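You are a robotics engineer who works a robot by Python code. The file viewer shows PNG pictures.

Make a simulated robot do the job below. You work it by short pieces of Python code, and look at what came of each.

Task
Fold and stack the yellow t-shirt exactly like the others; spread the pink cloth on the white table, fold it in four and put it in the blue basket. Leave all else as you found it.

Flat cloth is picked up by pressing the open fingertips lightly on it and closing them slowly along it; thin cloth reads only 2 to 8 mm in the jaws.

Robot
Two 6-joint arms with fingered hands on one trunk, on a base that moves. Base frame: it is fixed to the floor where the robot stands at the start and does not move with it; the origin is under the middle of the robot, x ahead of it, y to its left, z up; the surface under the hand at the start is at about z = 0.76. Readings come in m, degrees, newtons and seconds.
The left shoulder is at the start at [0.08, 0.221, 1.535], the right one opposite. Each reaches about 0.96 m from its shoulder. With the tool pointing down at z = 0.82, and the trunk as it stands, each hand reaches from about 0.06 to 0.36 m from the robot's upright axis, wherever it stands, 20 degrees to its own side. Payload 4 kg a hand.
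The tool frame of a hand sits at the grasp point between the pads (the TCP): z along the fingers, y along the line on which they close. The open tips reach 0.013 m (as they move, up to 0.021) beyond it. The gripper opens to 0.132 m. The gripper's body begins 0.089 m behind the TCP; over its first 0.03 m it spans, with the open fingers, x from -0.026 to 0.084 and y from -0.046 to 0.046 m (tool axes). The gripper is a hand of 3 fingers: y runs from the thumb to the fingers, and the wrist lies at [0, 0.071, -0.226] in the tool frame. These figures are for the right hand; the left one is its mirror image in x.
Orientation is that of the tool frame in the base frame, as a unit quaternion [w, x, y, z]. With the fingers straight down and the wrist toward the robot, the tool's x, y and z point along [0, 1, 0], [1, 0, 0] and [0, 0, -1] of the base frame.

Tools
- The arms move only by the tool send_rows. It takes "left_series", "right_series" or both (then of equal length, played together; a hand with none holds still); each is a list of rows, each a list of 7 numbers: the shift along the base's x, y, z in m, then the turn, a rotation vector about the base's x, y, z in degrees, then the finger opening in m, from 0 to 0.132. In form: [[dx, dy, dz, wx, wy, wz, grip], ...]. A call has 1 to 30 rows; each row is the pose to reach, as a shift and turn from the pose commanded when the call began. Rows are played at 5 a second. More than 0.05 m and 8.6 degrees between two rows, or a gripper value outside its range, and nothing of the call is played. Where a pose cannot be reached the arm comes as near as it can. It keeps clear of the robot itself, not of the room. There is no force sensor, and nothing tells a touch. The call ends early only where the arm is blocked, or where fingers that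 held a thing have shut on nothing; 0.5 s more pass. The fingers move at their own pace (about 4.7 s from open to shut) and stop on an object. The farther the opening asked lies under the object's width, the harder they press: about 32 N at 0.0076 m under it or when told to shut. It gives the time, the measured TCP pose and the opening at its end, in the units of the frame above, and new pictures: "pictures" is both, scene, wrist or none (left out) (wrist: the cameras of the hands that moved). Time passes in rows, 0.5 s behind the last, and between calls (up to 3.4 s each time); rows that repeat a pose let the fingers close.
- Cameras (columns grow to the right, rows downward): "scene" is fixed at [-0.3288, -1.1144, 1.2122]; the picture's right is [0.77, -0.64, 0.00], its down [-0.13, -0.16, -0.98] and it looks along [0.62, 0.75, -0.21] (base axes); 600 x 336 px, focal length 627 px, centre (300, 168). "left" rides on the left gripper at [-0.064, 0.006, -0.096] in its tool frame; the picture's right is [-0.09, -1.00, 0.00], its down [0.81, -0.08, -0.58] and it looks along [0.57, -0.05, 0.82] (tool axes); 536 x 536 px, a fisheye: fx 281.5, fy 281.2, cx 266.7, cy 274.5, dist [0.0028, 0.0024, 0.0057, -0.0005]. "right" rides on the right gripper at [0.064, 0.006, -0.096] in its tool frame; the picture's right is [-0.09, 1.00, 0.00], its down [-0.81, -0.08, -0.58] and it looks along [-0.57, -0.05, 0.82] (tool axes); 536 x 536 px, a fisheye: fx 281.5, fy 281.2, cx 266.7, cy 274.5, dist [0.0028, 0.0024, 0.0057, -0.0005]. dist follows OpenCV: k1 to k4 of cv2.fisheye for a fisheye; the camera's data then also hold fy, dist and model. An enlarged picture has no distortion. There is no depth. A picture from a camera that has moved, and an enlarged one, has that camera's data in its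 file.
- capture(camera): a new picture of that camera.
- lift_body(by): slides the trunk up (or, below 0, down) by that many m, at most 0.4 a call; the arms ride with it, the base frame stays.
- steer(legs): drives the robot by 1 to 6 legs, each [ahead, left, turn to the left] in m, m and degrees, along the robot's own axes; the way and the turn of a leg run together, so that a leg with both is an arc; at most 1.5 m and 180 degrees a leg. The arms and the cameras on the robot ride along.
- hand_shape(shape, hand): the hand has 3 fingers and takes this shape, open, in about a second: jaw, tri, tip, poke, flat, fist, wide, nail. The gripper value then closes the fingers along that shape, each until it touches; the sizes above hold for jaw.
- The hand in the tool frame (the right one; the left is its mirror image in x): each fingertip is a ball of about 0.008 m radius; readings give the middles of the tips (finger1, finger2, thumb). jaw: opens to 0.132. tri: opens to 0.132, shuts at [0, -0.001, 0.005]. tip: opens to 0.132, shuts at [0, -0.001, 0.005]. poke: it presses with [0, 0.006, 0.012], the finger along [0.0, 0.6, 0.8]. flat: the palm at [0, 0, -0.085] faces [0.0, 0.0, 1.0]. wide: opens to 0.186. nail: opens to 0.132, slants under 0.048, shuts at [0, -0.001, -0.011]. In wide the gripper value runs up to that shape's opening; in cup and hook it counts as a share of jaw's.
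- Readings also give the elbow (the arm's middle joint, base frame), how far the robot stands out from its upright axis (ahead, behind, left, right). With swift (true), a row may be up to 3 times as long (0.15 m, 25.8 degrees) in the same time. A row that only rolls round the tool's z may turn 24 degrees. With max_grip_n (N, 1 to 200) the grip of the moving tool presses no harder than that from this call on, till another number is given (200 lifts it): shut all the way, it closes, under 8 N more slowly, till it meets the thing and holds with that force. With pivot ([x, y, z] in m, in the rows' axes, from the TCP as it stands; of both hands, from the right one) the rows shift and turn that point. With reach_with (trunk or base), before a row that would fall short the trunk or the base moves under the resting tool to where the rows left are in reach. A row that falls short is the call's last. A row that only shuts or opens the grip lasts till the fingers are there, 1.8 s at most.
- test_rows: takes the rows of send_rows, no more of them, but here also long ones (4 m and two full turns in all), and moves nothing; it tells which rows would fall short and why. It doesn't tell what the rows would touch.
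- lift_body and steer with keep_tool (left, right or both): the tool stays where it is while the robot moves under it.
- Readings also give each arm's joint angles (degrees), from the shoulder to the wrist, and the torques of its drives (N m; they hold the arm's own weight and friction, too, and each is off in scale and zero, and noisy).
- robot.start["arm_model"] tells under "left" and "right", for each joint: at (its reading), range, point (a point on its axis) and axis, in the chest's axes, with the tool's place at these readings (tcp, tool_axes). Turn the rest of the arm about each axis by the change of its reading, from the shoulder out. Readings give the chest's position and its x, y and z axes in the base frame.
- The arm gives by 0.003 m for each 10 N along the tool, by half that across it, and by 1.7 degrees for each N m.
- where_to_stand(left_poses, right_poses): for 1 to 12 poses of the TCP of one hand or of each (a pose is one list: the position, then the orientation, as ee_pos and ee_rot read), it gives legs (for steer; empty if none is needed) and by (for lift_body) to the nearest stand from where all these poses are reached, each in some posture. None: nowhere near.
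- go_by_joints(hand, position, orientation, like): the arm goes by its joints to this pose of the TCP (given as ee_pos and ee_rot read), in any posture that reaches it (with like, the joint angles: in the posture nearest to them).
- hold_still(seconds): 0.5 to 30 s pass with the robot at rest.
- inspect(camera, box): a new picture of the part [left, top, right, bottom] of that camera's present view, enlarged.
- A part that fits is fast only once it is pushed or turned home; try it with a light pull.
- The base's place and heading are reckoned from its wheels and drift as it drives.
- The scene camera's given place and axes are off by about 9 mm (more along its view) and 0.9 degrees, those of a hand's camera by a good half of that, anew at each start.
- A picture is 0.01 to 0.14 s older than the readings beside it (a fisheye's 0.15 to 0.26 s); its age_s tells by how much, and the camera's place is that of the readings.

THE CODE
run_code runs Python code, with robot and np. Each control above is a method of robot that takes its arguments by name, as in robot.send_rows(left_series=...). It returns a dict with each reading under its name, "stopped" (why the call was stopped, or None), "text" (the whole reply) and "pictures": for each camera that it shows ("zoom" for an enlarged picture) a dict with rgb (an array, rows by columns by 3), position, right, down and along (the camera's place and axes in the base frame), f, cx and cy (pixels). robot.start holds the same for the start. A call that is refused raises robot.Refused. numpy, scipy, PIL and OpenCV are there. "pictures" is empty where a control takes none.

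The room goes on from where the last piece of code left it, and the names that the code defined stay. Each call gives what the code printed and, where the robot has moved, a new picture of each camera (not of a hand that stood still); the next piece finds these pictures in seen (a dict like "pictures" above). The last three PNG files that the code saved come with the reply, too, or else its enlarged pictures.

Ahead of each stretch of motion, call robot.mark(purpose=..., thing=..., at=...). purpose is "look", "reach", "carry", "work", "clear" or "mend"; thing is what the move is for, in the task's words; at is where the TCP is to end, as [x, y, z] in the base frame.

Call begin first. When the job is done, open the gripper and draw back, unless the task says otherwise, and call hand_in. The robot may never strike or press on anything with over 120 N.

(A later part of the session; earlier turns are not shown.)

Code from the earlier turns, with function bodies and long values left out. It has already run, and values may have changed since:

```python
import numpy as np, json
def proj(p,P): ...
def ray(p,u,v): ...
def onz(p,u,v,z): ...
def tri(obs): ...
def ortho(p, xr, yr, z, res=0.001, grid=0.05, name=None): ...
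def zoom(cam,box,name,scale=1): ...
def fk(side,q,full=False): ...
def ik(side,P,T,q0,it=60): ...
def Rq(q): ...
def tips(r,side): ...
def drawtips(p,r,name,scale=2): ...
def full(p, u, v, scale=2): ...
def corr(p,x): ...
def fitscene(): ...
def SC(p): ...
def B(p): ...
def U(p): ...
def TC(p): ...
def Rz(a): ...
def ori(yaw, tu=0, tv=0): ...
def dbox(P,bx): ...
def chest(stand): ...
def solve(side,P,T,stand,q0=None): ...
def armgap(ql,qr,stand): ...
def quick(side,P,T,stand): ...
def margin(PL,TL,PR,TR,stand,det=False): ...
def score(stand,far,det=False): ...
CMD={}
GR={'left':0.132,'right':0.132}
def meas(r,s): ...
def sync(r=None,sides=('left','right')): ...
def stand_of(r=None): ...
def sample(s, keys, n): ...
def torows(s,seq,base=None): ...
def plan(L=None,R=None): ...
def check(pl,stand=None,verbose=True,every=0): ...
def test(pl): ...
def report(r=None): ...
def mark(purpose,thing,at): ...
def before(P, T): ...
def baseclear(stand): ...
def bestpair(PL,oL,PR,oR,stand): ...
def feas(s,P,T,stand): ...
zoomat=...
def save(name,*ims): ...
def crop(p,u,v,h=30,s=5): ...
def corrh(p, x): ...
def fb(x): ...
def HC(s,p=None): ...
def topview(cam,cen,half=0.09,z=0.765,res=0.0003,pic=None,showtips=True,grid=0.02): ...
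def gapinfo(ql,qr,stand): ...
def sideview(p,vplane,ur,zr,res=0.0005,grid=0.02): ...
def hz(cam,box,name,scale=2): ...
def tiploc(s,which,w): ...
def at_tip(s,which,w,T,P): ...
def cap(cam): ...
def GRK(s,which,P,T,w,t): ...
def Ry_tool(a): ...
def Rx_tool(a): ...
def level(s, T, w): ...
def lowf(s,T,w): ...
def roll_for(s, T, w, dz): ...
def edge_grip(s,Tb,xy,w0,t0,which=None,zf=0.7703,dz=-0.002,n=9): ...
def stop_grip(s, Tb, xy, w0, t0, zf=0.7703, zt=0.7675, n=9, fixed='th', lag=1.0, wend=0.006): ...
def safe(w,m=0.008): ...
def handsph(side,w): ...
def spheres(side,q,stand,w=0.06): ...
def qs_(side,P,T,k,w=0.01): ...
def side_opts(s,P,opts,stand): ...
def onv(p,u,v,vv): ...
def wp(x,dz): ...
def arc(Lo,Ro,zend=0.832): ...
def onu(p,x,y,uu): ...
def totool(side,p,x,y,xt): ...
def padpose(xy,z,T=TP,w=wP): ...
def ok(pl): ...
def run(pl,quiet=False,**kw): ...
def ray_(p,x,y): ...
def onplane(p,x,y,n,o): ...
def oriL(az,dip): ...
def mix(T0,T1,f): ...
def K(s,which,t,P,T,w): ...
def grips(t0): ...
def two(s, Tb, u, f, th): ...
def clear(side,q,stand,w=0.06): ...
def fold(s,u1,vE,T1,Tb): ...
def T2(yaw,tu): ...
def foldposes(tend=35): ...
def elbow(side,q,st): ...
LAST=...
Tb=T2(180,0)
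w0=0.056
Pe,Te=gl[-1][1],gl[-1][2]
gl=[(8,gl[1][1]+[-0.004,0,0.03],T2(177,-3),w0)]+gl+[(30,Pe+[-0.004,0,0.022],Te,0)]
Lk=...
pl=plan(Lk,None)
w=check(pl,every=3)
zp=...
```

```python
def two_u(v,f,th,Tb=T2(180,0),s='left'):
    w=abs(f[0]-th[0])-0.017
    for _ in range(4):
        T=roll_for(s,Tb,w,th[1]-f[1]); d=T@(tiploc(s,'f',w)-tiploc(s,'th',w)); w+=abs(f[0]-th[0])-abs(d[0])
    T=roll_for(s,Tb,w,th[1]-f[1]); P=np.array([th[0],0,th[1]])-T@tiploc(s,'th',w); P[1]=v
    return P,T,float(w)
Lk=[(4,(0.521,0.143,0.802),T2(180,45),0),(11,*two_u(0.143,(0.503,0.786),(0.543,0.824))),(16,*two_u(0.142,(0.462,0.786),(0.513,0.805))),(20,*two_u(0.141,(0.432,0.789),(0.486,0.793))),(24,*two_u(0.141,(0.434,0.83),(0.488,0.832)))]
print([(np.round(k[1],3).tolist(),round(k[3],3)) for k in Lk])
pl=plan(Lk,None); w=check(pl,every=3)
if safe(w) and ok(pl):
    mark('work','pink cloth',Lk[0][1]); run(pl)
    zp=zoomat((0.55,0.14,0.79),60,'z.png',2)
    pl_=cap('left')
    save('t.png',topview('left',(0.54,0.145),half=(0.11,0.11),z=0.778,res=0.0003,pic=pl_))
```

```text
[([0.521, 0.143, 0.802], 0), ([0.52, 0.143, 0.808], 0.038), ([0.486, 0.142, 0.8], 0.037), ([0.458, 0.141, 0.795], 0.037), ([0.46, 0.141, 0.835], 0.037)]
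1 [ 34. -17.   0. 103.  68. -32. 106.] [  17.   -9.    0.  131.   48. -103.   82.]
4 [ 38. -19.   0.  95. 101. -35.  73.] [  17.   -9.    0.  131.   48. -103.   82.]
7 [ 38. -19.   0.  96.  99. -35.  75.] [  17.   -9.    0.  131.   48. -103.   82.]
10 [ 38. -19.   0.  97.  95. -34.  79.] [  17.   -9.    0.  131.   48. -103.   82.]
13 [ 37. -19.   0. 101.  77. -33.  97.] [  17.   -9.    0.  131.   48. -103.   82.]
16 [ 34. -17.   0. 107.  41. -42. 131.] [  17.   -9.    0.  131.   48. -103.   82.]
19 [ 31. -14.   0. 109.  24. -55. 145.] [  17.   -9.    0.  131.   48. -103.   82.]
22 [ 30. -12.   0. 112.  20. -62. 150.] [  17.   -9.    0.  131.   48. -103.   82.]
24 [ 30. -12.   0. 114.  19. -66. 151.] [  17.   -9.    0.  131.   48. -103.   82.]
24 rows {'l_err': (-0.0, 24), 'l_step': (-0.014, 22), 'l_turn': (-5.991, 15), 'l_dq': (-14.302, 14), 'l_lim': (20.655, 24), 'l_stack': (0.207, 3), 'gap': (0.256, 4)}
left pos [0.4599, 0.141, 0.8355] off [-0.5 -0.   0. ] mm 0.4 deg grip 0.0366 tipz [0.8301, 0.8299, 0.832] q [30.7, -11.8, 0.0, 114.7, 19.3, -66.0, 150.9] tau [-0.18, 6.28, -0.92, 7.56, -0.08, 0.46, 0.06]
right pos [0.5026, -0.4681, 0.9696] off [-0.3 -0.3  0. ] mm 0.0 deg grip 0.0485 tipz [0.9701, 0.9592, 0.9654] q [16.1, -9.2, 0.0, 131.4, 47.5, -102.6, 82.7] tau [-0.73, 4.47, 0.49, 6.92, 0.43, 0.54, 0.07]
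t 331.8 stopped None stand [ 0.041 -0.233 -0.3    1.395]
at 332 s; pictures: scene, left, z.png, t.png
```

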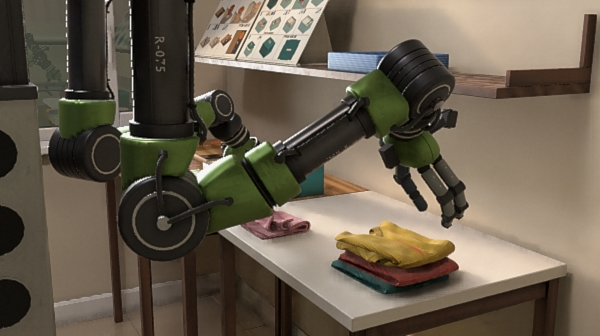

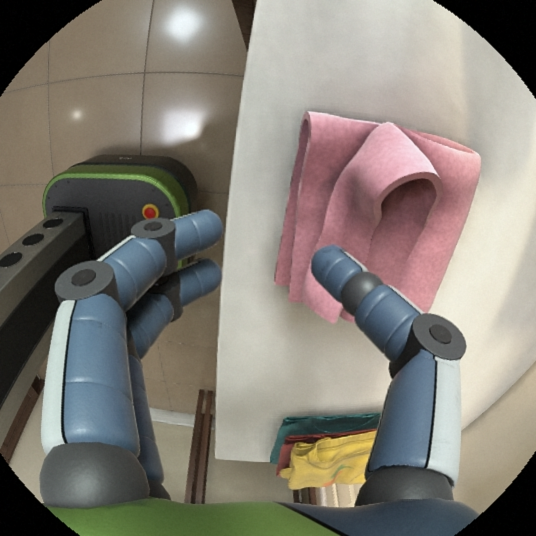

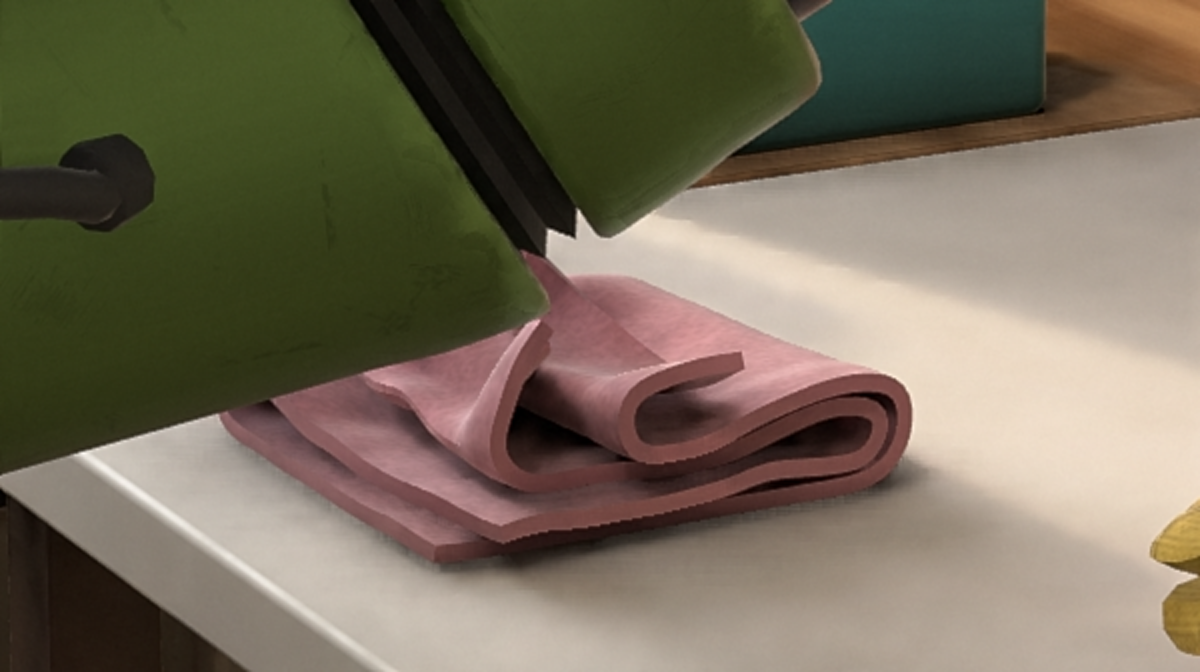

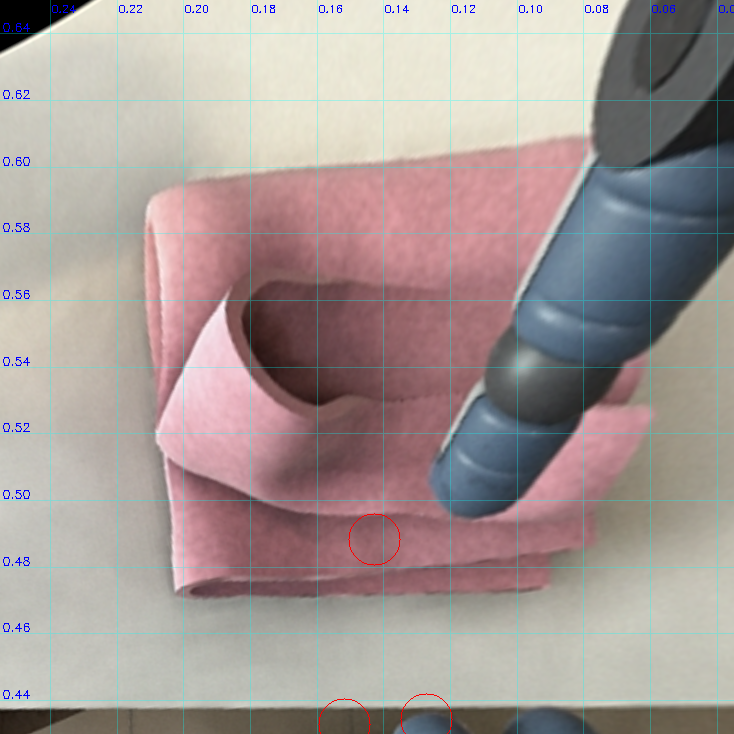

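```python
a=hz('left',[265,100,495,340],'a.png',scale=2)
print('cam',a['position'].round(3))
print('right side',[onv(zp,x/2,y/2,0.085).round(3).tolist() for x,y in[(740,362),(630,400),(660,462),(760,420),(860,375),(912,420),(545,330),(497,430),(530,490),(500,530),(437,552)]])
for v in (0.16,0.19): print(v,onv(zp,525/2,250/2,v).round(3),onv(zp,660/2,360/2,v).round(3),onv(zp,368/2,378/2,v).round(3))
```

```text
cam [0.449 0.203 0.931]
right side [[0.559, 0.085, 0.797], [0.53, 0.085, 0.792], [0.538, 0.085, 0.775], [0.565, 0.085, 0.782], [0.592, 0.085, 0.789], [0.606, 0.085, 0.776], [0.508, 0.085, 0.812], [0.495, 0.085, 0.789], [0.504, 0.085, 0.774], [0.496, 0.085, 0.765], [0.48, 0.085, 0.762]]
0.16 [0.54  0.16  0.808] [0.577 0.16  0.775] [0.497 0.16  0.781]
0.19 [0.554 0.19  0.798] [0.592 0.19  0.764] [0.511 0.19  0.771]
at 332 s; pictures: a.png
```

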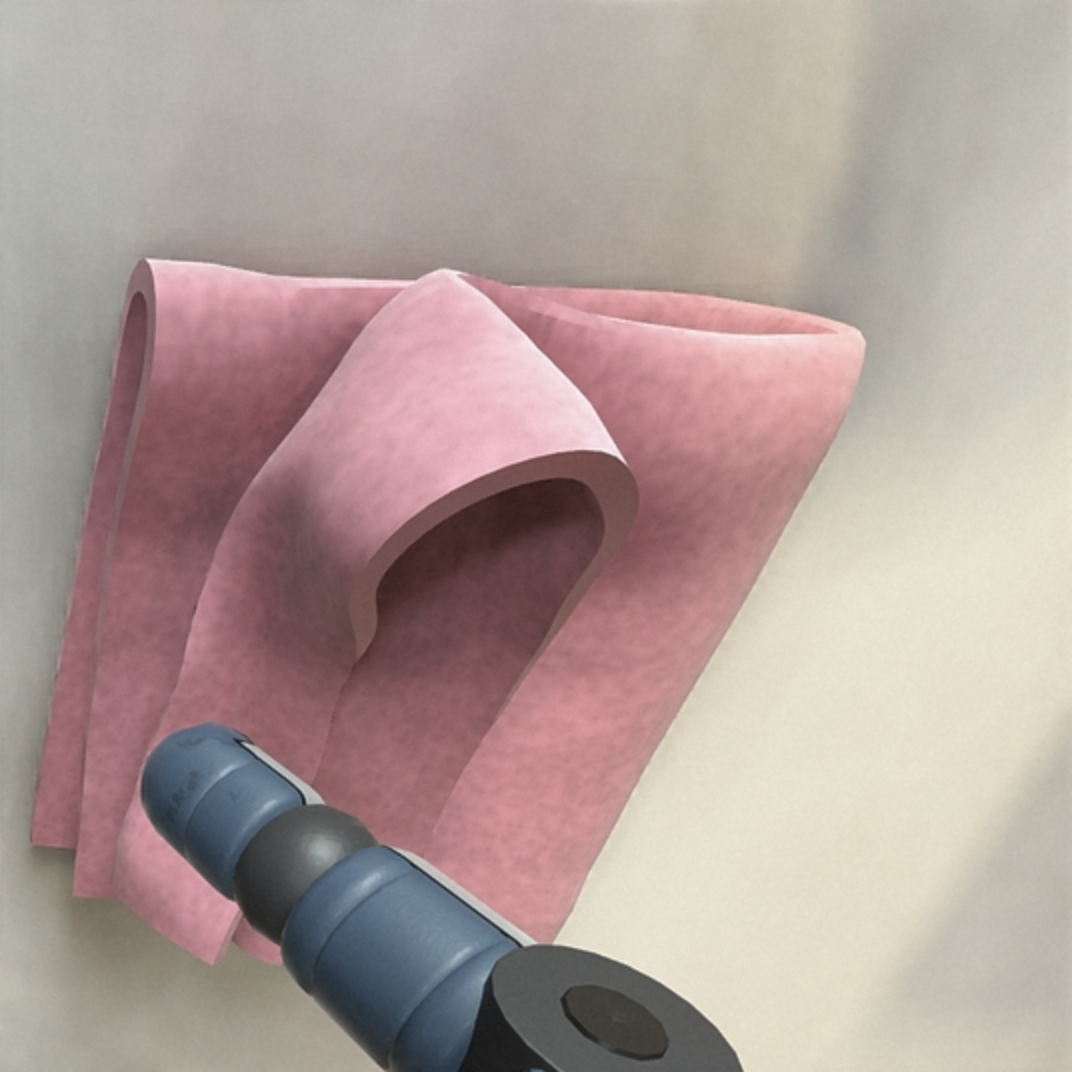

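```python
Ts=T2(172,-22); ws=0.055
def TH(t,p,T=Ts,w=ws): return (t,at_tip('left','th',w,T,p),T,w)
Lk=[TH(4,(0.53,0.16,0.848),mix(CMD['left'][1],Ts,0.55)),TH(8,(0.579,0.178,0.828)),TH(11,(0.575,0.178,0.795)),TH(14,(0.54,0.178,0.792)),TH(18,(0.494,0.174,0.792)),TH(21,(0.512,0.142,0.791)),TH(24,(0.507,0.112,0.790)),TH(27,(0.483,0.10,0.790)),TH(30,(0.49,0.11,0.825))]
pl=plan(Lk,None); w=check(pl,every=4)
print([np.round(P+T@tiploc('left','f',g),3).tolist() for P,T,g in pl['left'][::4]])
if safe(w) and ok(pl):
    mark('work','pink cloth',Lk[-2][1]); run(pl)
    zp=zoomat((0.55,0.14,0.79),60,'z.png',2)
    pl_=cap('left')
    save('t.png',topview('left',(0.54,0.145),half=(0.11,0.11),z=0.778,res=0.0003,pic=pl_))
```

```text
Traceback (most recent call last):
  File "code162", line 4, in <module>
    pl=plan(Lk,None); w=check(pl,every=4)
                        ~~~~~^^^^^^^^^^^^
  File "code13", line 27, in check
    stand=stand or stand_of(); n=len(next(iter(pl.values()))); q={s:np.array(LAST[s+'_joint angles'],float) for s in CMD}
                   ~~~~~~~~^^
  File "code13", line 10, in stand_of
    r=r or LAST; x,y,h=r['robot x, y, heading']; p=U([x,y,0]); return (p[0],p[1],h-np.degrees(TH),r['chest position'][2])
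                                                                                   ~~~~~~~~~~^^^^
TypeError: loop of ufunc does not support argument 0 of type function which has no callable degrees method
at 332 s; pictures: none, as the robot has not moved
```

```python
TH=np.radians(-11.4); print(np.round(stand_of(),3), meas(LAST,'left')[0].round(4))
def TK(t,p,T=Ts,w=ws): return (t,at_tip('left','th',w,T,p),T,w)
Lk=[TK(4,(0.53,0.16,0.848),mix(CMD['left'][1],Ts,0.55)),TK(8,(0.579,0.178,0.828)),TK(11,(0.575,0.178,0.795)),TK(14,(0.54,0.178,0.792)),TK(18,(0.494,0.174,0.792)),TK(21,(0.512,0.142,0.791)),TK(24,(0.507,0.112,0.790)),TK(27,(0.483,0.10,0.790)),TK(30,(0.49,0.11,0.825))]
pl=plan(Lk,None); w=check(pl,every=4)
print([np.round(P+T@tiploc('left','f',g),3).tolist() for P,T,g in pl['left'][::4]])
if abs(stand_of()[2]+0.3)<0.05 and safe(w) and ok(pl):
    mark('work','pink cloth',Lk[-2][1]); run(pl)
    zp=zoomat((0.55,0.14,0.79),60,'z.png',2)
    pl_=cap('left')
    save('t.png',topview('left',(0.54,0.145),half=(0.11,0.11),z=0.778,res=0.0003,pic=pl_))
```

```text
[ 0.041 -0.233 -0.3    1.395] [0.46  0.141 0.836]
1 [ 30. -10.   0. 114.  18. -69. 152.] [  17.   -9.    0.  131.   48. -103.   82.]
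5 [ 27.   7.   0. 100.  13. -86. 153.] [  17.   -9.    0.  131.   48. -103.   82.]
9 [ 25.  17.   0.  83.  11. -85. 152.] [  17.   -9.    0.  131.   48. -103.   82.]
13 [ 26.  13.   0.  84.  12. -83. 150.] [  17.   -9.    0.  131.   48. -103.   82.]
17 [ 29.   5.   0.  94.  12. -86. 147.] [  17.   -9.    0.  131.   48. -103.   82.]
21 [ 25.   5.   0.  94.  11. -85. 152.] [  17.   -9.    0.  131.   48. -103.   82.]
25 [ 20.   1.   0.  99.  10. -84. 156.] [  17.   -9.    0.  131.   48. -103.   82.]
29 [ 21.  -0.   0. 104.  10. -89. 156.] [  17.   -9.    0.  131.   48. -103.   82.]
30 [ 21.   0.   0. 105.  10. -90. 156.] [  17.   -9.    0.  131.   48. -103.   82.]
30 rows {'l_err': (-0.0, 30), 'l_step': (-0.019, 6), 'l_turn': (-4.423, 3), 'l_dq': (-6.54, 6), 'l_lim': (15.645, 26), 'l_stack': (0.171, 27), 'gap': (0.291, 1)}
[[0.435, 0.142, 0.834], [0.473, 0.169, 0.862], [0.512, 0.185, 0.843], [0.487, 0.185, 0.818], [0.432, 0.182, 0.818], [0.445, 0.149, 0.817], [0.433, 0.113, 0.816], [0.421, 0.114, 0.842]]
left pos [0.458, 0.1135, 0.843] off [0.2 0.1 0.8] mm 0.3 deg grip 0.0545 tipz [0.8514, 0.8523, 0.8262] q [21.8, 0.5, 0.0, 105.6, 10.3, -90.7, 156.0] tau [-0.01, 9.76, -0.87, 6.78, -0.21, 0.06, 0.07]
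right pos [0.5027, -0.4681, 0.9695] off [-0.2 -0.2 -0.1] mm 0.0 deg grip 0.0485 tipz [0.97, 0.9591, 0.9653] q [16.1, -9.3, 0.0, 131.4, 47.5, -102.6, 82.7] tau [-0.57, 4.46, 0.65, 6.99, 0.41, 0.52, 0.07]
t 338.3 stopped None stand [ 0.041 -0.233 -0.3    1.395]
at 338 s; pictures: scene, left, z.png, t.png
```

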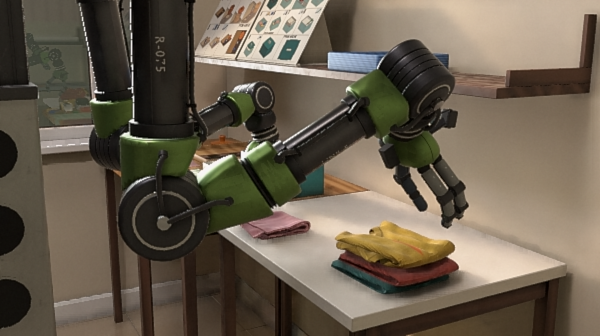

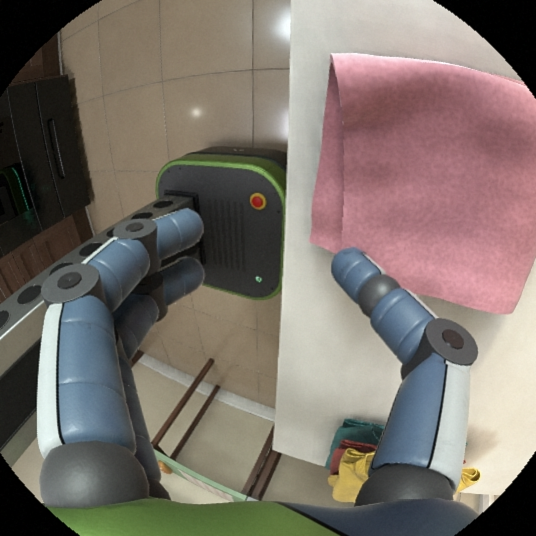

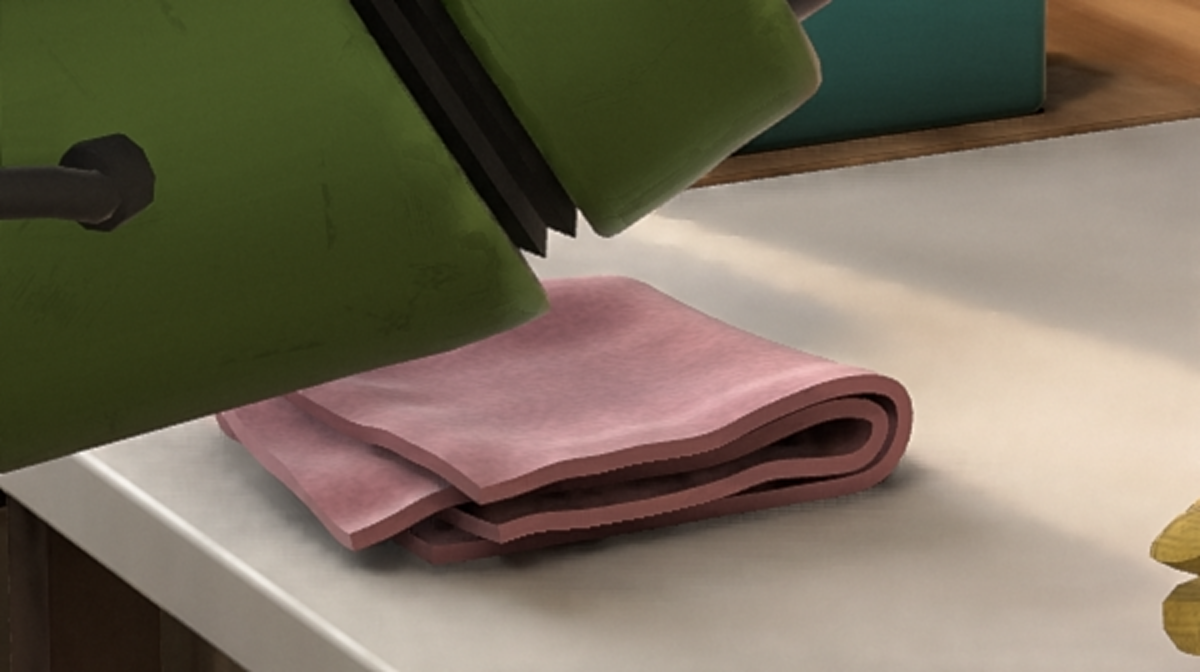

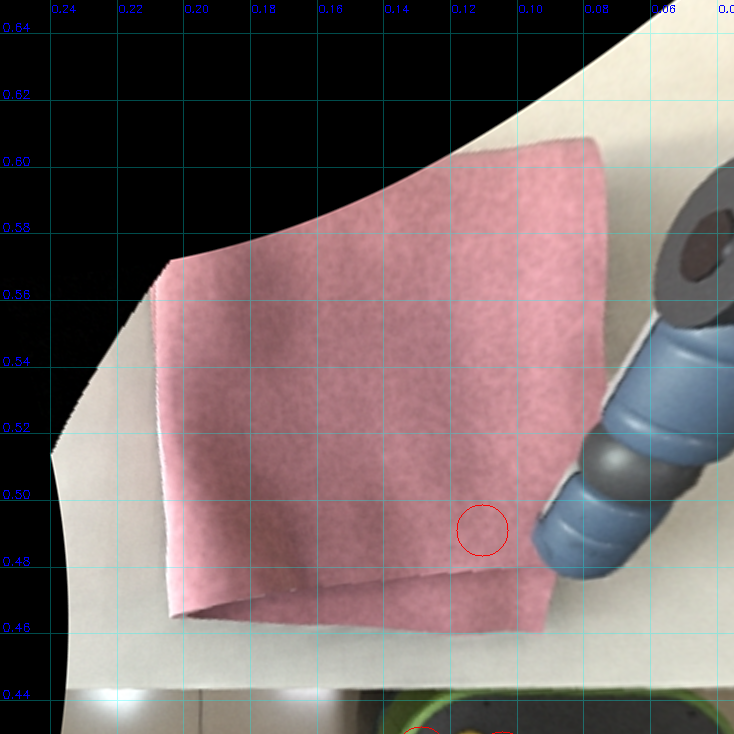

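```python
Tb=T2(181,0); w0=0.039
gl=stop_grip('left',Tb,(0.560,0.143),w0,12,zf=0.7810,zt=0.7675,n=9,fixed='f',wend=0.022)
tl=gl[-1][0]; Pe,Te=gl[-1][1],gl[-1][2]
gl=[(7,gl[1][1]+[-0.002,0,0.042],gl[1][2],w0)]+[(9,gl[1][1]+[0,0,0.026],gl[1][2],w0)]+gl[1:]+[(tl+1,Pe,Te,0),(30,Pe+[-0.008,0,0.045],T2(181,-10),0)]
pl=plan(gl,None); w=check(pl,every=5)
if safe(w) and ok(pl):
    mark('reach','pink cloth',Pe); run(pl)
    zp=zoomat((0.55,0.14,0.80),60,'z.png',2)
```

```text
left open [[0.5592, 0.155, 0.781], [0.5608, 0.131, 0.781], [0.6142, 0.1468, 0.7675]] shut [[0.5592, 0.155, 0.781], [0.5608, 0.131, 0.781], [0.5965, 0.1456, 0.7675]]
1 [ 21.   1.   0. 104.  10. -90. 157.] [  17.   -9.    0.  131.   48. -103.   82.]
6 [ 20.  14.   0.  85.   7. -76. 164.] [  17.   -9.    0.  131.   48. -103.   82.]
11 [ 19.  16.   0.  76.   7. -68. 164.] [  17.   -9.    0.  131.   48. -103.   82.]
16 [ 19.  18.   0.  72.   5. -71. 164.] [  17.   -9.    0.  131.   48. -103.   82.]
21 [ 19.  19.   0.  70.   5. -72. 165.] [  17.   -9.    0.  131.   48. -103.   82.]
26 [ 19.  16.   0.  76.   6. -72. 164.] [  17.   -9.    0.  131.   48. -103.   82.]
30 [ 21.  10.   0.  90.   8. -72. 163.] [  17.   -9.    0.  131.   48. -103.   82.]
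30 rows {'l_err': (-0.0, 30), 'l_step': (-0.028, 4), 'l_turn': (-2.821, 27), 'l_dq': (-4.927, 27), 'l_lim': (7.253, 17), 'l_stack': (0.195, 1), 'gap': (0.315, 1)}
left pos [0.5709, 0.144, 0.8235] off [-0.6 -0.4 -0.1] mm 0.2 deg grip 0.0129 tipz [0.8215, 0.8209, 0.8211] q [21.0, 10.1, 0.0, 90.5, 8.6, -72.0, 162.7] tau [0.76, 12.6, -0.57, 7.97, -0.08, 0.53, -0.02]
right pos [0.5027, -0.468, 0.9696] off [-0.2 -0.1  0. ] mm 0.0 deg grip 0.0485 tipz [0.9701, 0.9592, 0.9654] q [16.1, -9.3, 0.0, 131.5, 47.5, -102.6, 82.7] tau [-0.69, 5.07, 0.51, 6.46, 0.42, 0.52, 0.05]
t 345.6 stopped None stand [ 0.041 -0.233 -0.3    1.395]
at 346 s; pictures: scene, left, z.png
```

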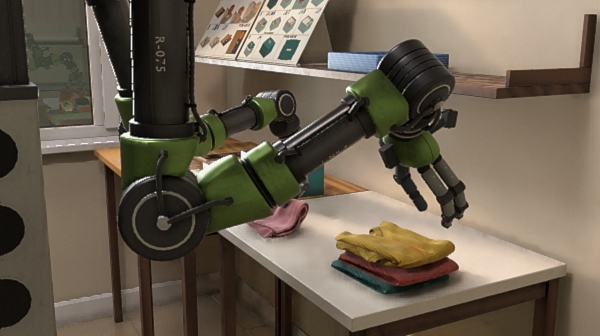

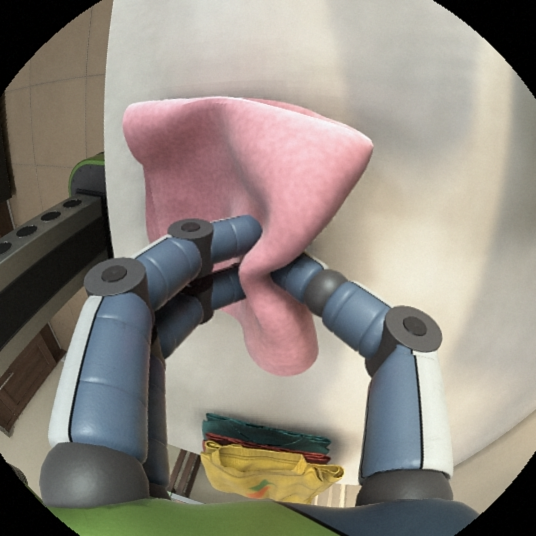

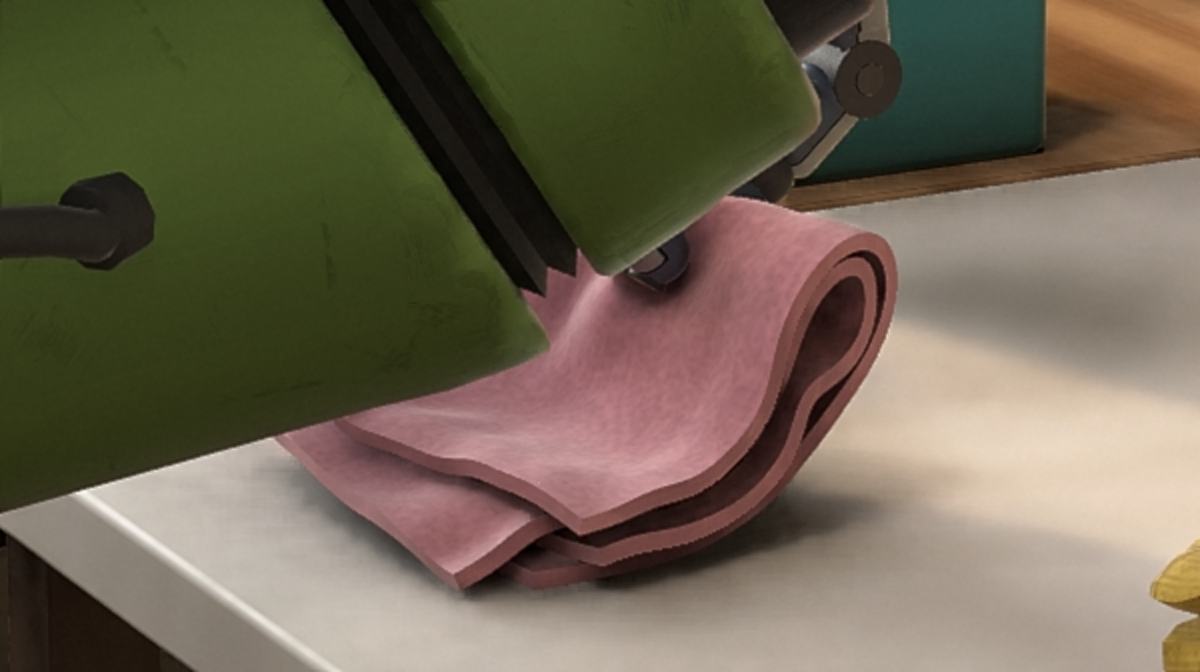

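```python
st=list(stand_of()); st[3]=1.575
sv=dict(CMD); CMD['left']=(CMD['left'][0]+[0,0,0.18],CMD['left'][1]); CMD['right']=(CMD['right'][0]+[0,0,0.18],CMD['right'][1])
Lk=[(7,(0.60,0.135,1.18),T2(177,12),0),(14,(0.68,0.125,1.33),T2(172,32),0)]
w=check(plan(Lk,None),stand=tuple(st),every=3)
CMD.update(sv)
if safe(w):
    mark('carry','pink cloth',(0.84,0.12,1.17))
    LAST=robot.lift_body(by=0.18); sync()
    pl=plan(Lk,None); w=check(pl,verbose=False)
    if safe(w) and ok(pl):
        run(pl); pl_=cap('left')
        save('t.png',topview('left',(0.84,0.13),half=(0.16,0.17),z=1.175,res=0.0004,pic=pl_,showtips=False))
        zp=zoomat((0.8,0.12,1.2),90,'z.png',2)
```

```text
1 [ 21.  10.   0.  92.   9. -72. 163.] [  17.   -9.    0.  131.   48. -103.   82.]
4 [ 21.   8.   0. 106.  12. -75. 162.] [  17.   -9.    0.  131.   48. -103.   82.]
7 [ 22.   9.   0. 118.  17. -78. 162.] [  17.   -9.    0.  131.   48. -103.   82.]
10 [ 22.  14.   0. 123.  20. -76. 162.] [  17.   -9.    0.  131.   48. -103.   82.]
13 [ 20.  19.   0. 122.  22. -74. 161.] [  17.   -9.    0.  131.   48. -103.   82.]
14 [ 20.  20.   0. 122.  22. -73. 161.] [  17.   -9.    0.  131.   48. -103.   82.]
14 rows {'l_err': (-0.0, 14), 'l_step': (-0.034, 5), 'l_turn': (-4.242, 5), 'l_dq': (-5.393, 4), 'l_lim': (9.048, 1), 'l_stack': (0.277, 1), 'gap': (0.321, 2)}
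left pos [0.6803, 0.1248, 1.3304] off [ 0.3 -0.2  0.4] mm 0.6 deg grip 0.0125 tipz [1.3236, 1.3222, 1.3339] q [20.9, 19.8, 0.0, 122.8, 22.9, -72.9, 161.1] tau [0.07, 14.15, -0.89, 6.6, 0.05, 1.18, -0.06]
right pos [0.5024, -0.4679, 1.1495] off [ 0.2 -0.1  1. ] mm 0.0 deg grip 0.0485 tipz [1.15, 1.1391, 1.1453] q [16.2, -9.4, 0.0, 131.7, 47.5, -102.7, 82.7] tau [-0.63, 4.67, 0.61, 6.72, 0.39, 0.54, 0.08]
t 352.0 stopped None stand [ 0.041 -0.233 -0.3    1.575]
at 353 s; pictures: scene, right, left, t.png, z.png
```

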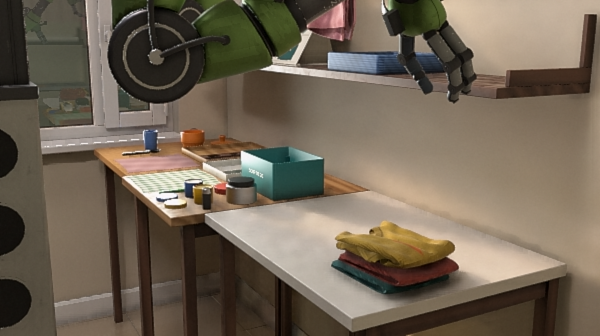

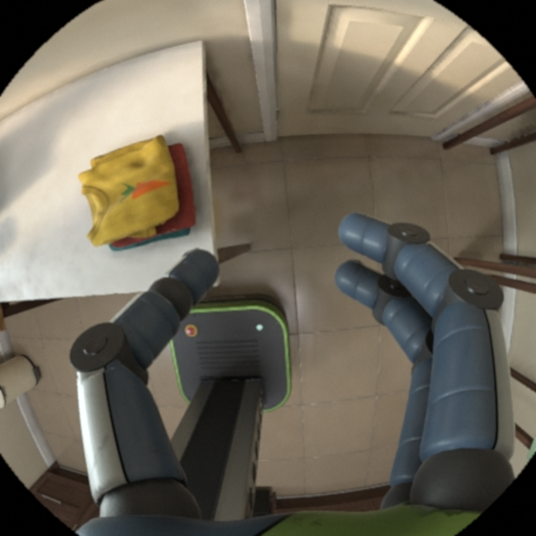

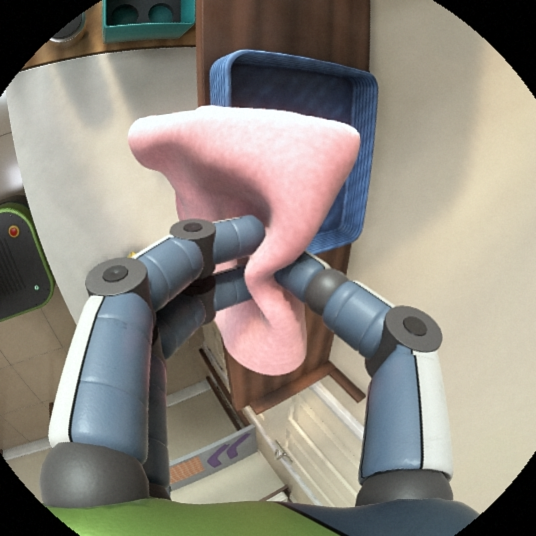

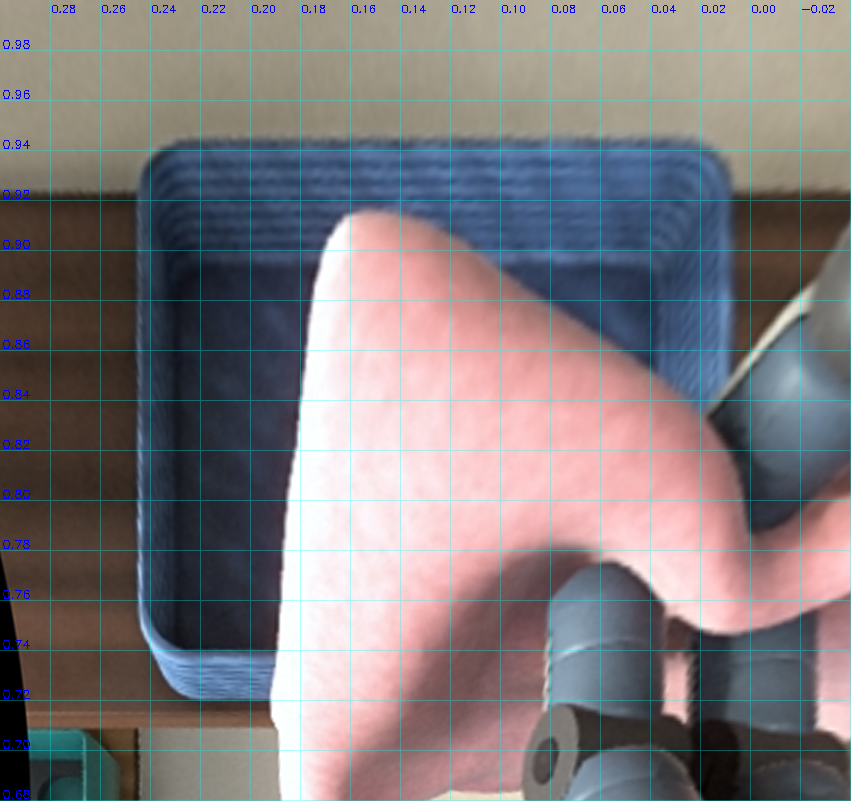

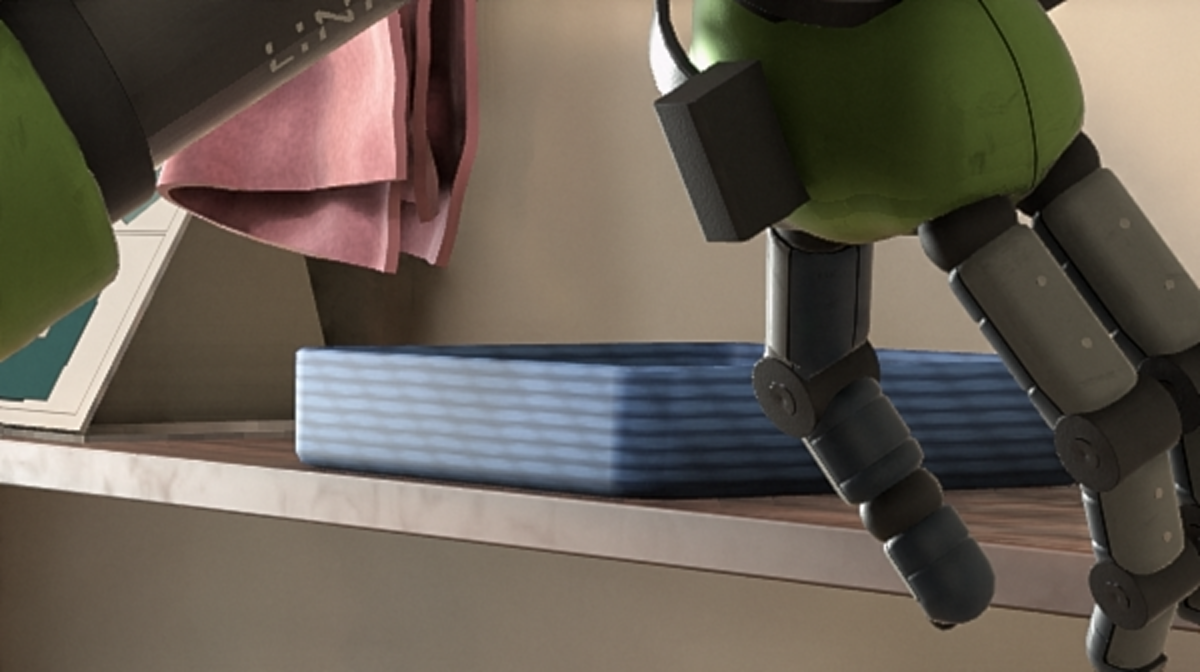

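```python
pl2=HC('left',pl_)
print('corner',tri([(zp,160/2,187/2),(pl2,133,140)]))
print([onv(zp,x/2,y/2,0.065).round(3).tolist() for x,y in[(390,272),(445,265),(395,180),(428,220)]])
print('rim',onv(zp,622/2,366/2,0.012).round(3),onv(zp,622/2,495/2,0.012).round(3))
for z in (1.135,): print('floor far',onz(pl2,349,93,z).round(3),onz(pl2,334,215,z).round(3))
BASK=[[(0.738,0.746),(0.007,0.246),(1.13,1.179)],[(0.937,0.946),(0.007,0.246),(1.13,1.179)],[(0.738,0.946),(0.007,0.015),(1.13,1.179)],[(0.738,0.946),(0.238,0.246),(1.13,1.179)]]
def bclear(pl):
    q=np.array(LAST['left_joint angles'],float); st=stand_of(); o=[]
    for P,T,g in pl['left']:
        q,e=solve('left',P,T,st,q); c,r=spheres('left',q,st,g); o.append(min(float((dbox(c,b)-r).min()) for b in BASK))
    return np.round(o,3)
Lk=[(7,(0.80,0.125,1.305),T2(173,22),0),(11,(0.828,0.125,1.262),T2(173,12),0),(15,(0.852,0.125,1.222),T2(173,6),0),(19,(0.876,0.125,1.18),T2(173,2),0)]
pl=plan(Lk,None); w=check(pl,every=3); print(bclear(pl),ok(pl))
```

```text
corner (array([0.646, 0.174, 1.235]), [0.00045471438212390933, 0.0004547143821240024])
[[0.674, 0.065, 1.207], [0.696, 0.065, 1.209], [0.675, 0.065, 1.237], [0.689, 0.065, 1.224]]
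rim [0.733 0.012 1.176] [0.735 0.012 1.133]
floor far [0.933 0.218 1.135] [0.922 0.036 1.135]
1 [ 20.  21.   0. 121.  22. -73. 162.] [  17.   -9.    0.  131.   48. -103.   82.]
4 [ 17.  28.   0. 108.  19. -71. 163.] [  17.   -9.    0.  131.   48. -103.   82.]
7 [ 15.  37.   0.  92.  16. -69. 163.] [  17.   -9.    0.  131.   48. -103.   82.]
10 [ 14.  43.   0.  79.  14. -69. 163.] [  17.   -9.    0.  131.   48. -103.   82.]
13 [ 13.  48.   0.  66.  13. -67. 163.] [  17.   -9.    0.  131.   48. -103.   82.]
16 [ 13.  53.   0.  51.  13. -61. 162.] [  17.   -9.    0.  131.   48. -103.   82.]
19 [ 12.  61.   0.  30.  13. -52. 160.] [  17.   -9.    0.  131.   48. -103.   82.]
19 rows {'l_err': (-0.0, 19), 'l_step': (-0.024, 4), 'l_turn': (-2.738, 10), 'l_dq': (-8.305, 18), 'l_lim': (8.772, 9), 'l_shelf': (0.028, 19), 'l_wall': (0.058, 19), 'l_stack': (0.41, 19), 'gap': (0.33, 1)}
[0.137 0.13  0.122 0.116 0.112 0.11  0.109 0.105 0.099 0.092 0.087 0.084 0.083 0.082 0.073 0.061 0.049 0.04  0.037] True
at 353 s; pictures: scene
```

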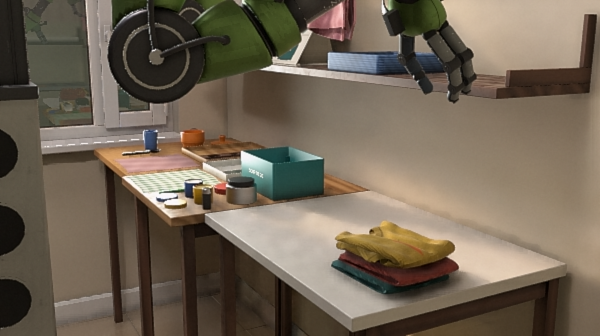

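```python
report()
print(CMD, GR)
p=cap('left'); s=cap('scene')
save('a.png',p['rgb']); save('b.png',s['rgb'])
```

```text
left pos [0.6803, 0.1248, 1.3304] off [ 0.3 -0.2  0.4] mm 0.6 deg grip 0.0125 tipz [1.3236, 1.3222, 1.3339] q [20.9, 19.8, 0.0, 122.8, 22.9, -72.9, 161.1] tau [0.07, 14.15, -0.89, 6.6, 0.05, 1.18, -0.06]
right pos [0.5024, -0.4679, 1.1495] off [ 0.2 -0.1  1. ] mm 0.0 deg grip 0.0485 tipz [1.15, 1.1391, 1.1453] q [16.2, -9.4, 0.0, 131.7, 47.5, -102.7, 82.7] tau [-0.63, 4.67, 0.61, 6.72, 0.39, 0.54, 0.08]
t 352.0 stopped None stand [ 0.041 -0.233 -0.3    1.575]
{'left': (array([0.68 , 0.125, 1.33 ]), array([[-0.066, -0.846,  0.529],
       [-0.995,  0.095,  0.028],
       [-0.074, -0.525, -0.848]])), 'right': (array([ 0.502, -0.468,  1.149]), array([[ 0.883, -0.003,  0.47 ],
       [-0.003, -1.   , -0.001],
       [ 0.47 , -0.001, -0.883]]))} {'left': 0.0, 'right': 0.05}
at 353 s; pictures: a.png, b.png
```

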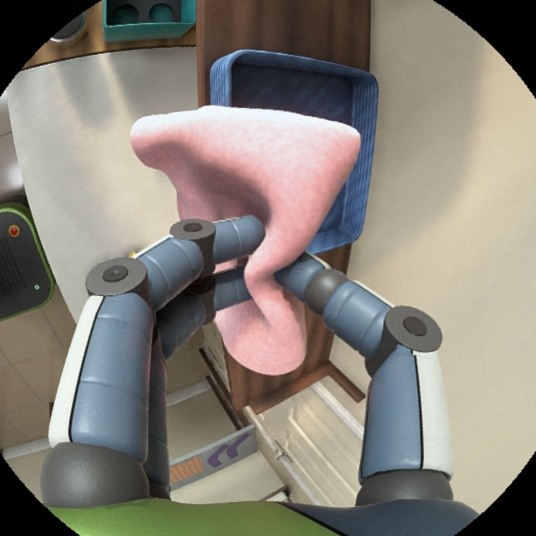

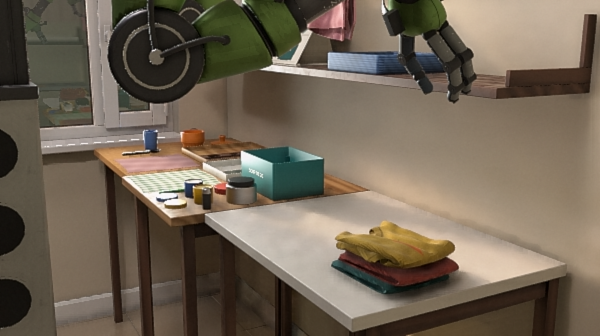

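```python
Lk=[(7,(0.80,0.125,1.305),T2(173,22),0),(11,(0.828,0.125,1.262),T2(173,12),0),(15,(0.852,0.125,1.222),T2(173,6),0),(19,(0.876,0.125,1.18),T2(173,2),0)]
pl=plan(Lk,None); w=check(pl); print(bclear(pl))
if safe(w) and ok(pl):
    mark('carry','pink cloth',Lk[-1][1])
    r=run(pl)
    report()
    p=cap('left'); save('a.png',p['rgb'])
    zoomat((0.84,0.127,1.17),70,'b.png',2)
```

```text
19 rows {'l_err': (-0.0, 19), 'l_step': (-0.024, 4), 'l_turn': (-2.738, 10), 'l_dq': (-8.305, 18), 'l_lim': (8.772, 9), 'l_shelf': (0.028, 19), 'l_wall': (0.058, 19), 'l_stack': (0.41, 19), 'gap': (0.33, 1)}
[0.137 0.13  0.122 0.116 0.112 0.11  0.109 0.105 0.099 0.092 0.087 0.084 0.083 0.082 0.073 0.061 0.049 0.04  0.037]
left pos [0.8762, 0.1253, 1.1803] off [0.2 0.3 0.3] mm 0.6 deg grip 0.0119 tipz [1.1773, 1.1753, 1.1798] q [12.4, 59.3, 0.0, 35.2, 12.8, -53.6, 160.0] tau [0.02, 24.51, -0.7, 7.63, -0.21, 0.43, 0.04]
right pos [0.5025, -0.4679, 1.1495] off [ 0.3 -0.   1. ] mm 0.0 deg grip 0.0485 tipz [1.15, 1.1391, 1.1453] q [16.2, -9.6, 0.0, 131.8, 47.6, -102.7, 82.6] tau [-0.65, 4.7, 0.46, 6.75, 0.41, 0.54, 0.07]
t 358.2 stopped None stand [ 0.041 -0.233 -0.3    1.575]
left pos [0.8762, 0.1253, 1.1803] off [0.2 0.3 0.3] mm 0.6 deg grip 0.0119 tipz [1.1773, 1.1753, 1.1798] q [12.4, 59.3, 0.0, 35.2, 12.8, -53.6, 160.0] tau [0.02, 24.51, -0.7, 7.63, -0.21, 0.43, 0.04]
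right pos [0.5025, -0.4679, 1.1495] off [ 0.3 -0.   1. ] mm 0.0 deg grip 0.0485 tipz [1.15, 1.1391, 1.1453] q [16.2, -9.6, 0.0, 131.8, 47.6, -102.7, 82.6] tau [-0.65, 4.7, 0.46, 6.75, 0.41, 0.54, 0.07]
t 358.2 stopped None stand [ 0.041 -0.233 -0.3    1.575]
at 358 s; pictures: scene, left, a.png, b.png
```

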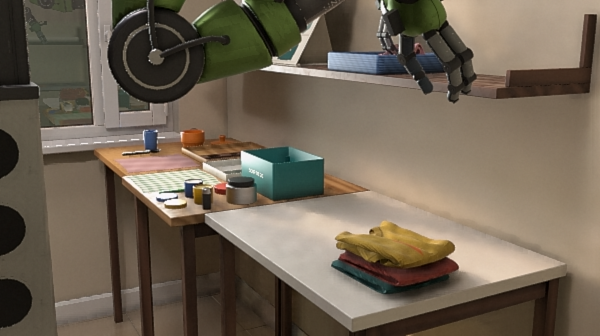

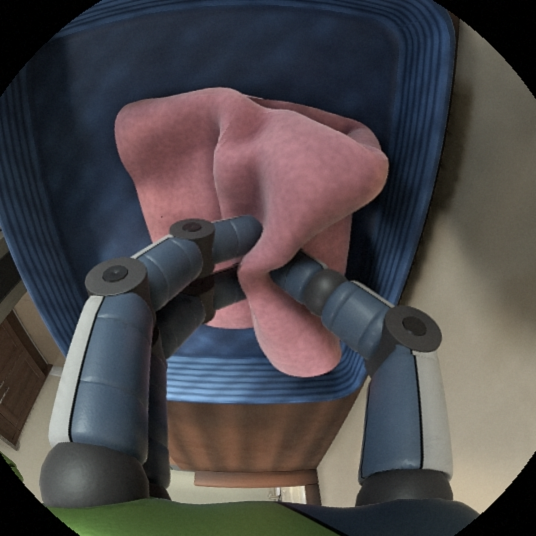

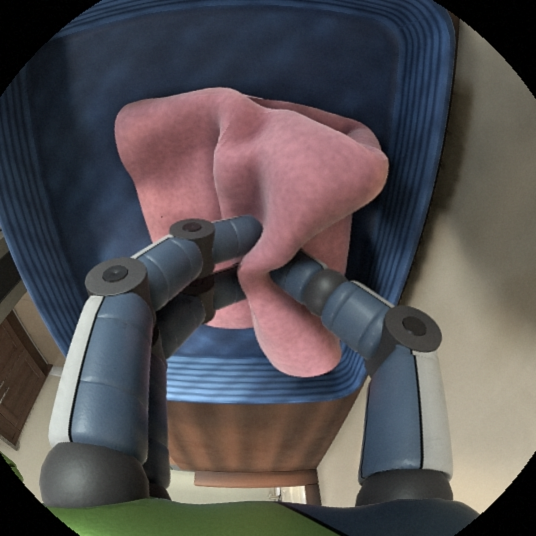

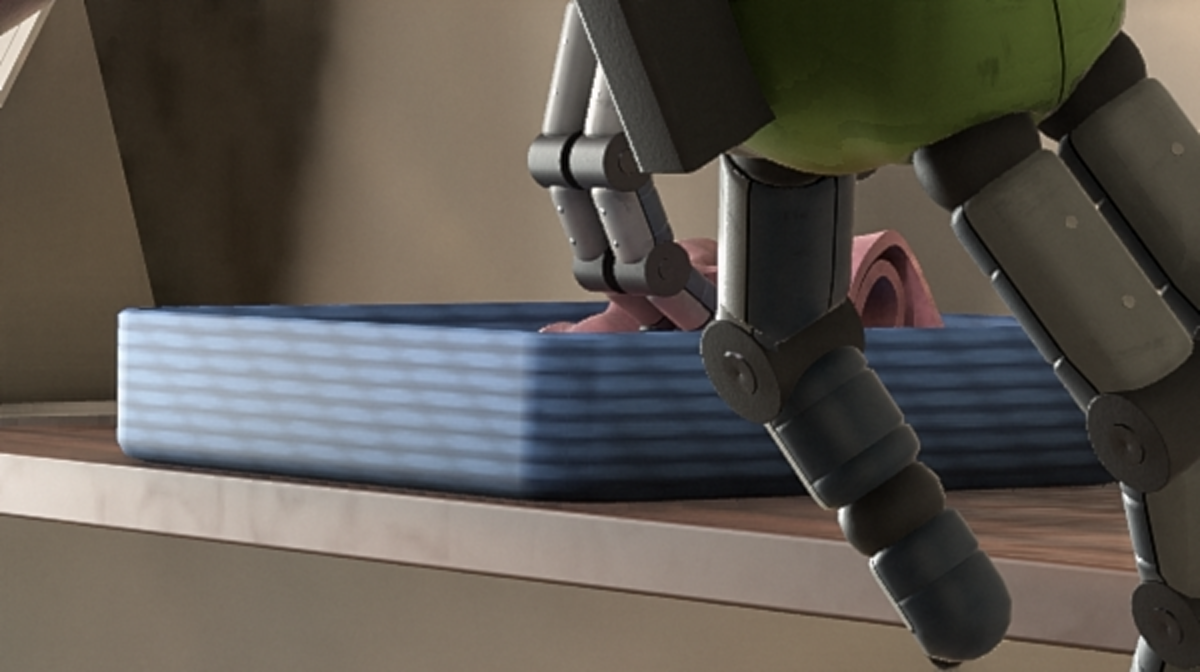

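```python
p=cap('left')
save('a.png',topview('left',(0.845,0.127),(0.12,0.13),z=1.14,res=0.0003,pic=p))
c=hz('left',[90,60,420,390],'b.png',2)
c0=HC('left',p); print(c0['position'])
for uv in [(118,112),(225,90),(215,328),(350,215),(385,160),(300,372),(255,98),(360,122)]:
    print(uv,[np.round(onz(c0,uv,z),3) for z in (1.14,1.165,1.19)])
```

```text
[0.871 0.187 1.276]
Traceback (most recent call last):
  File "code169", line 6, in <module>
    print(uv,[np.round(onz(c0,uv,z),3) for z in (1.14,1.165,1.19)])
                       ~~~^^^^^^^^^
TypeError: onz() missing 1 required positional argument: 'z'
at 358 s; pictures: a.png, b.png
```

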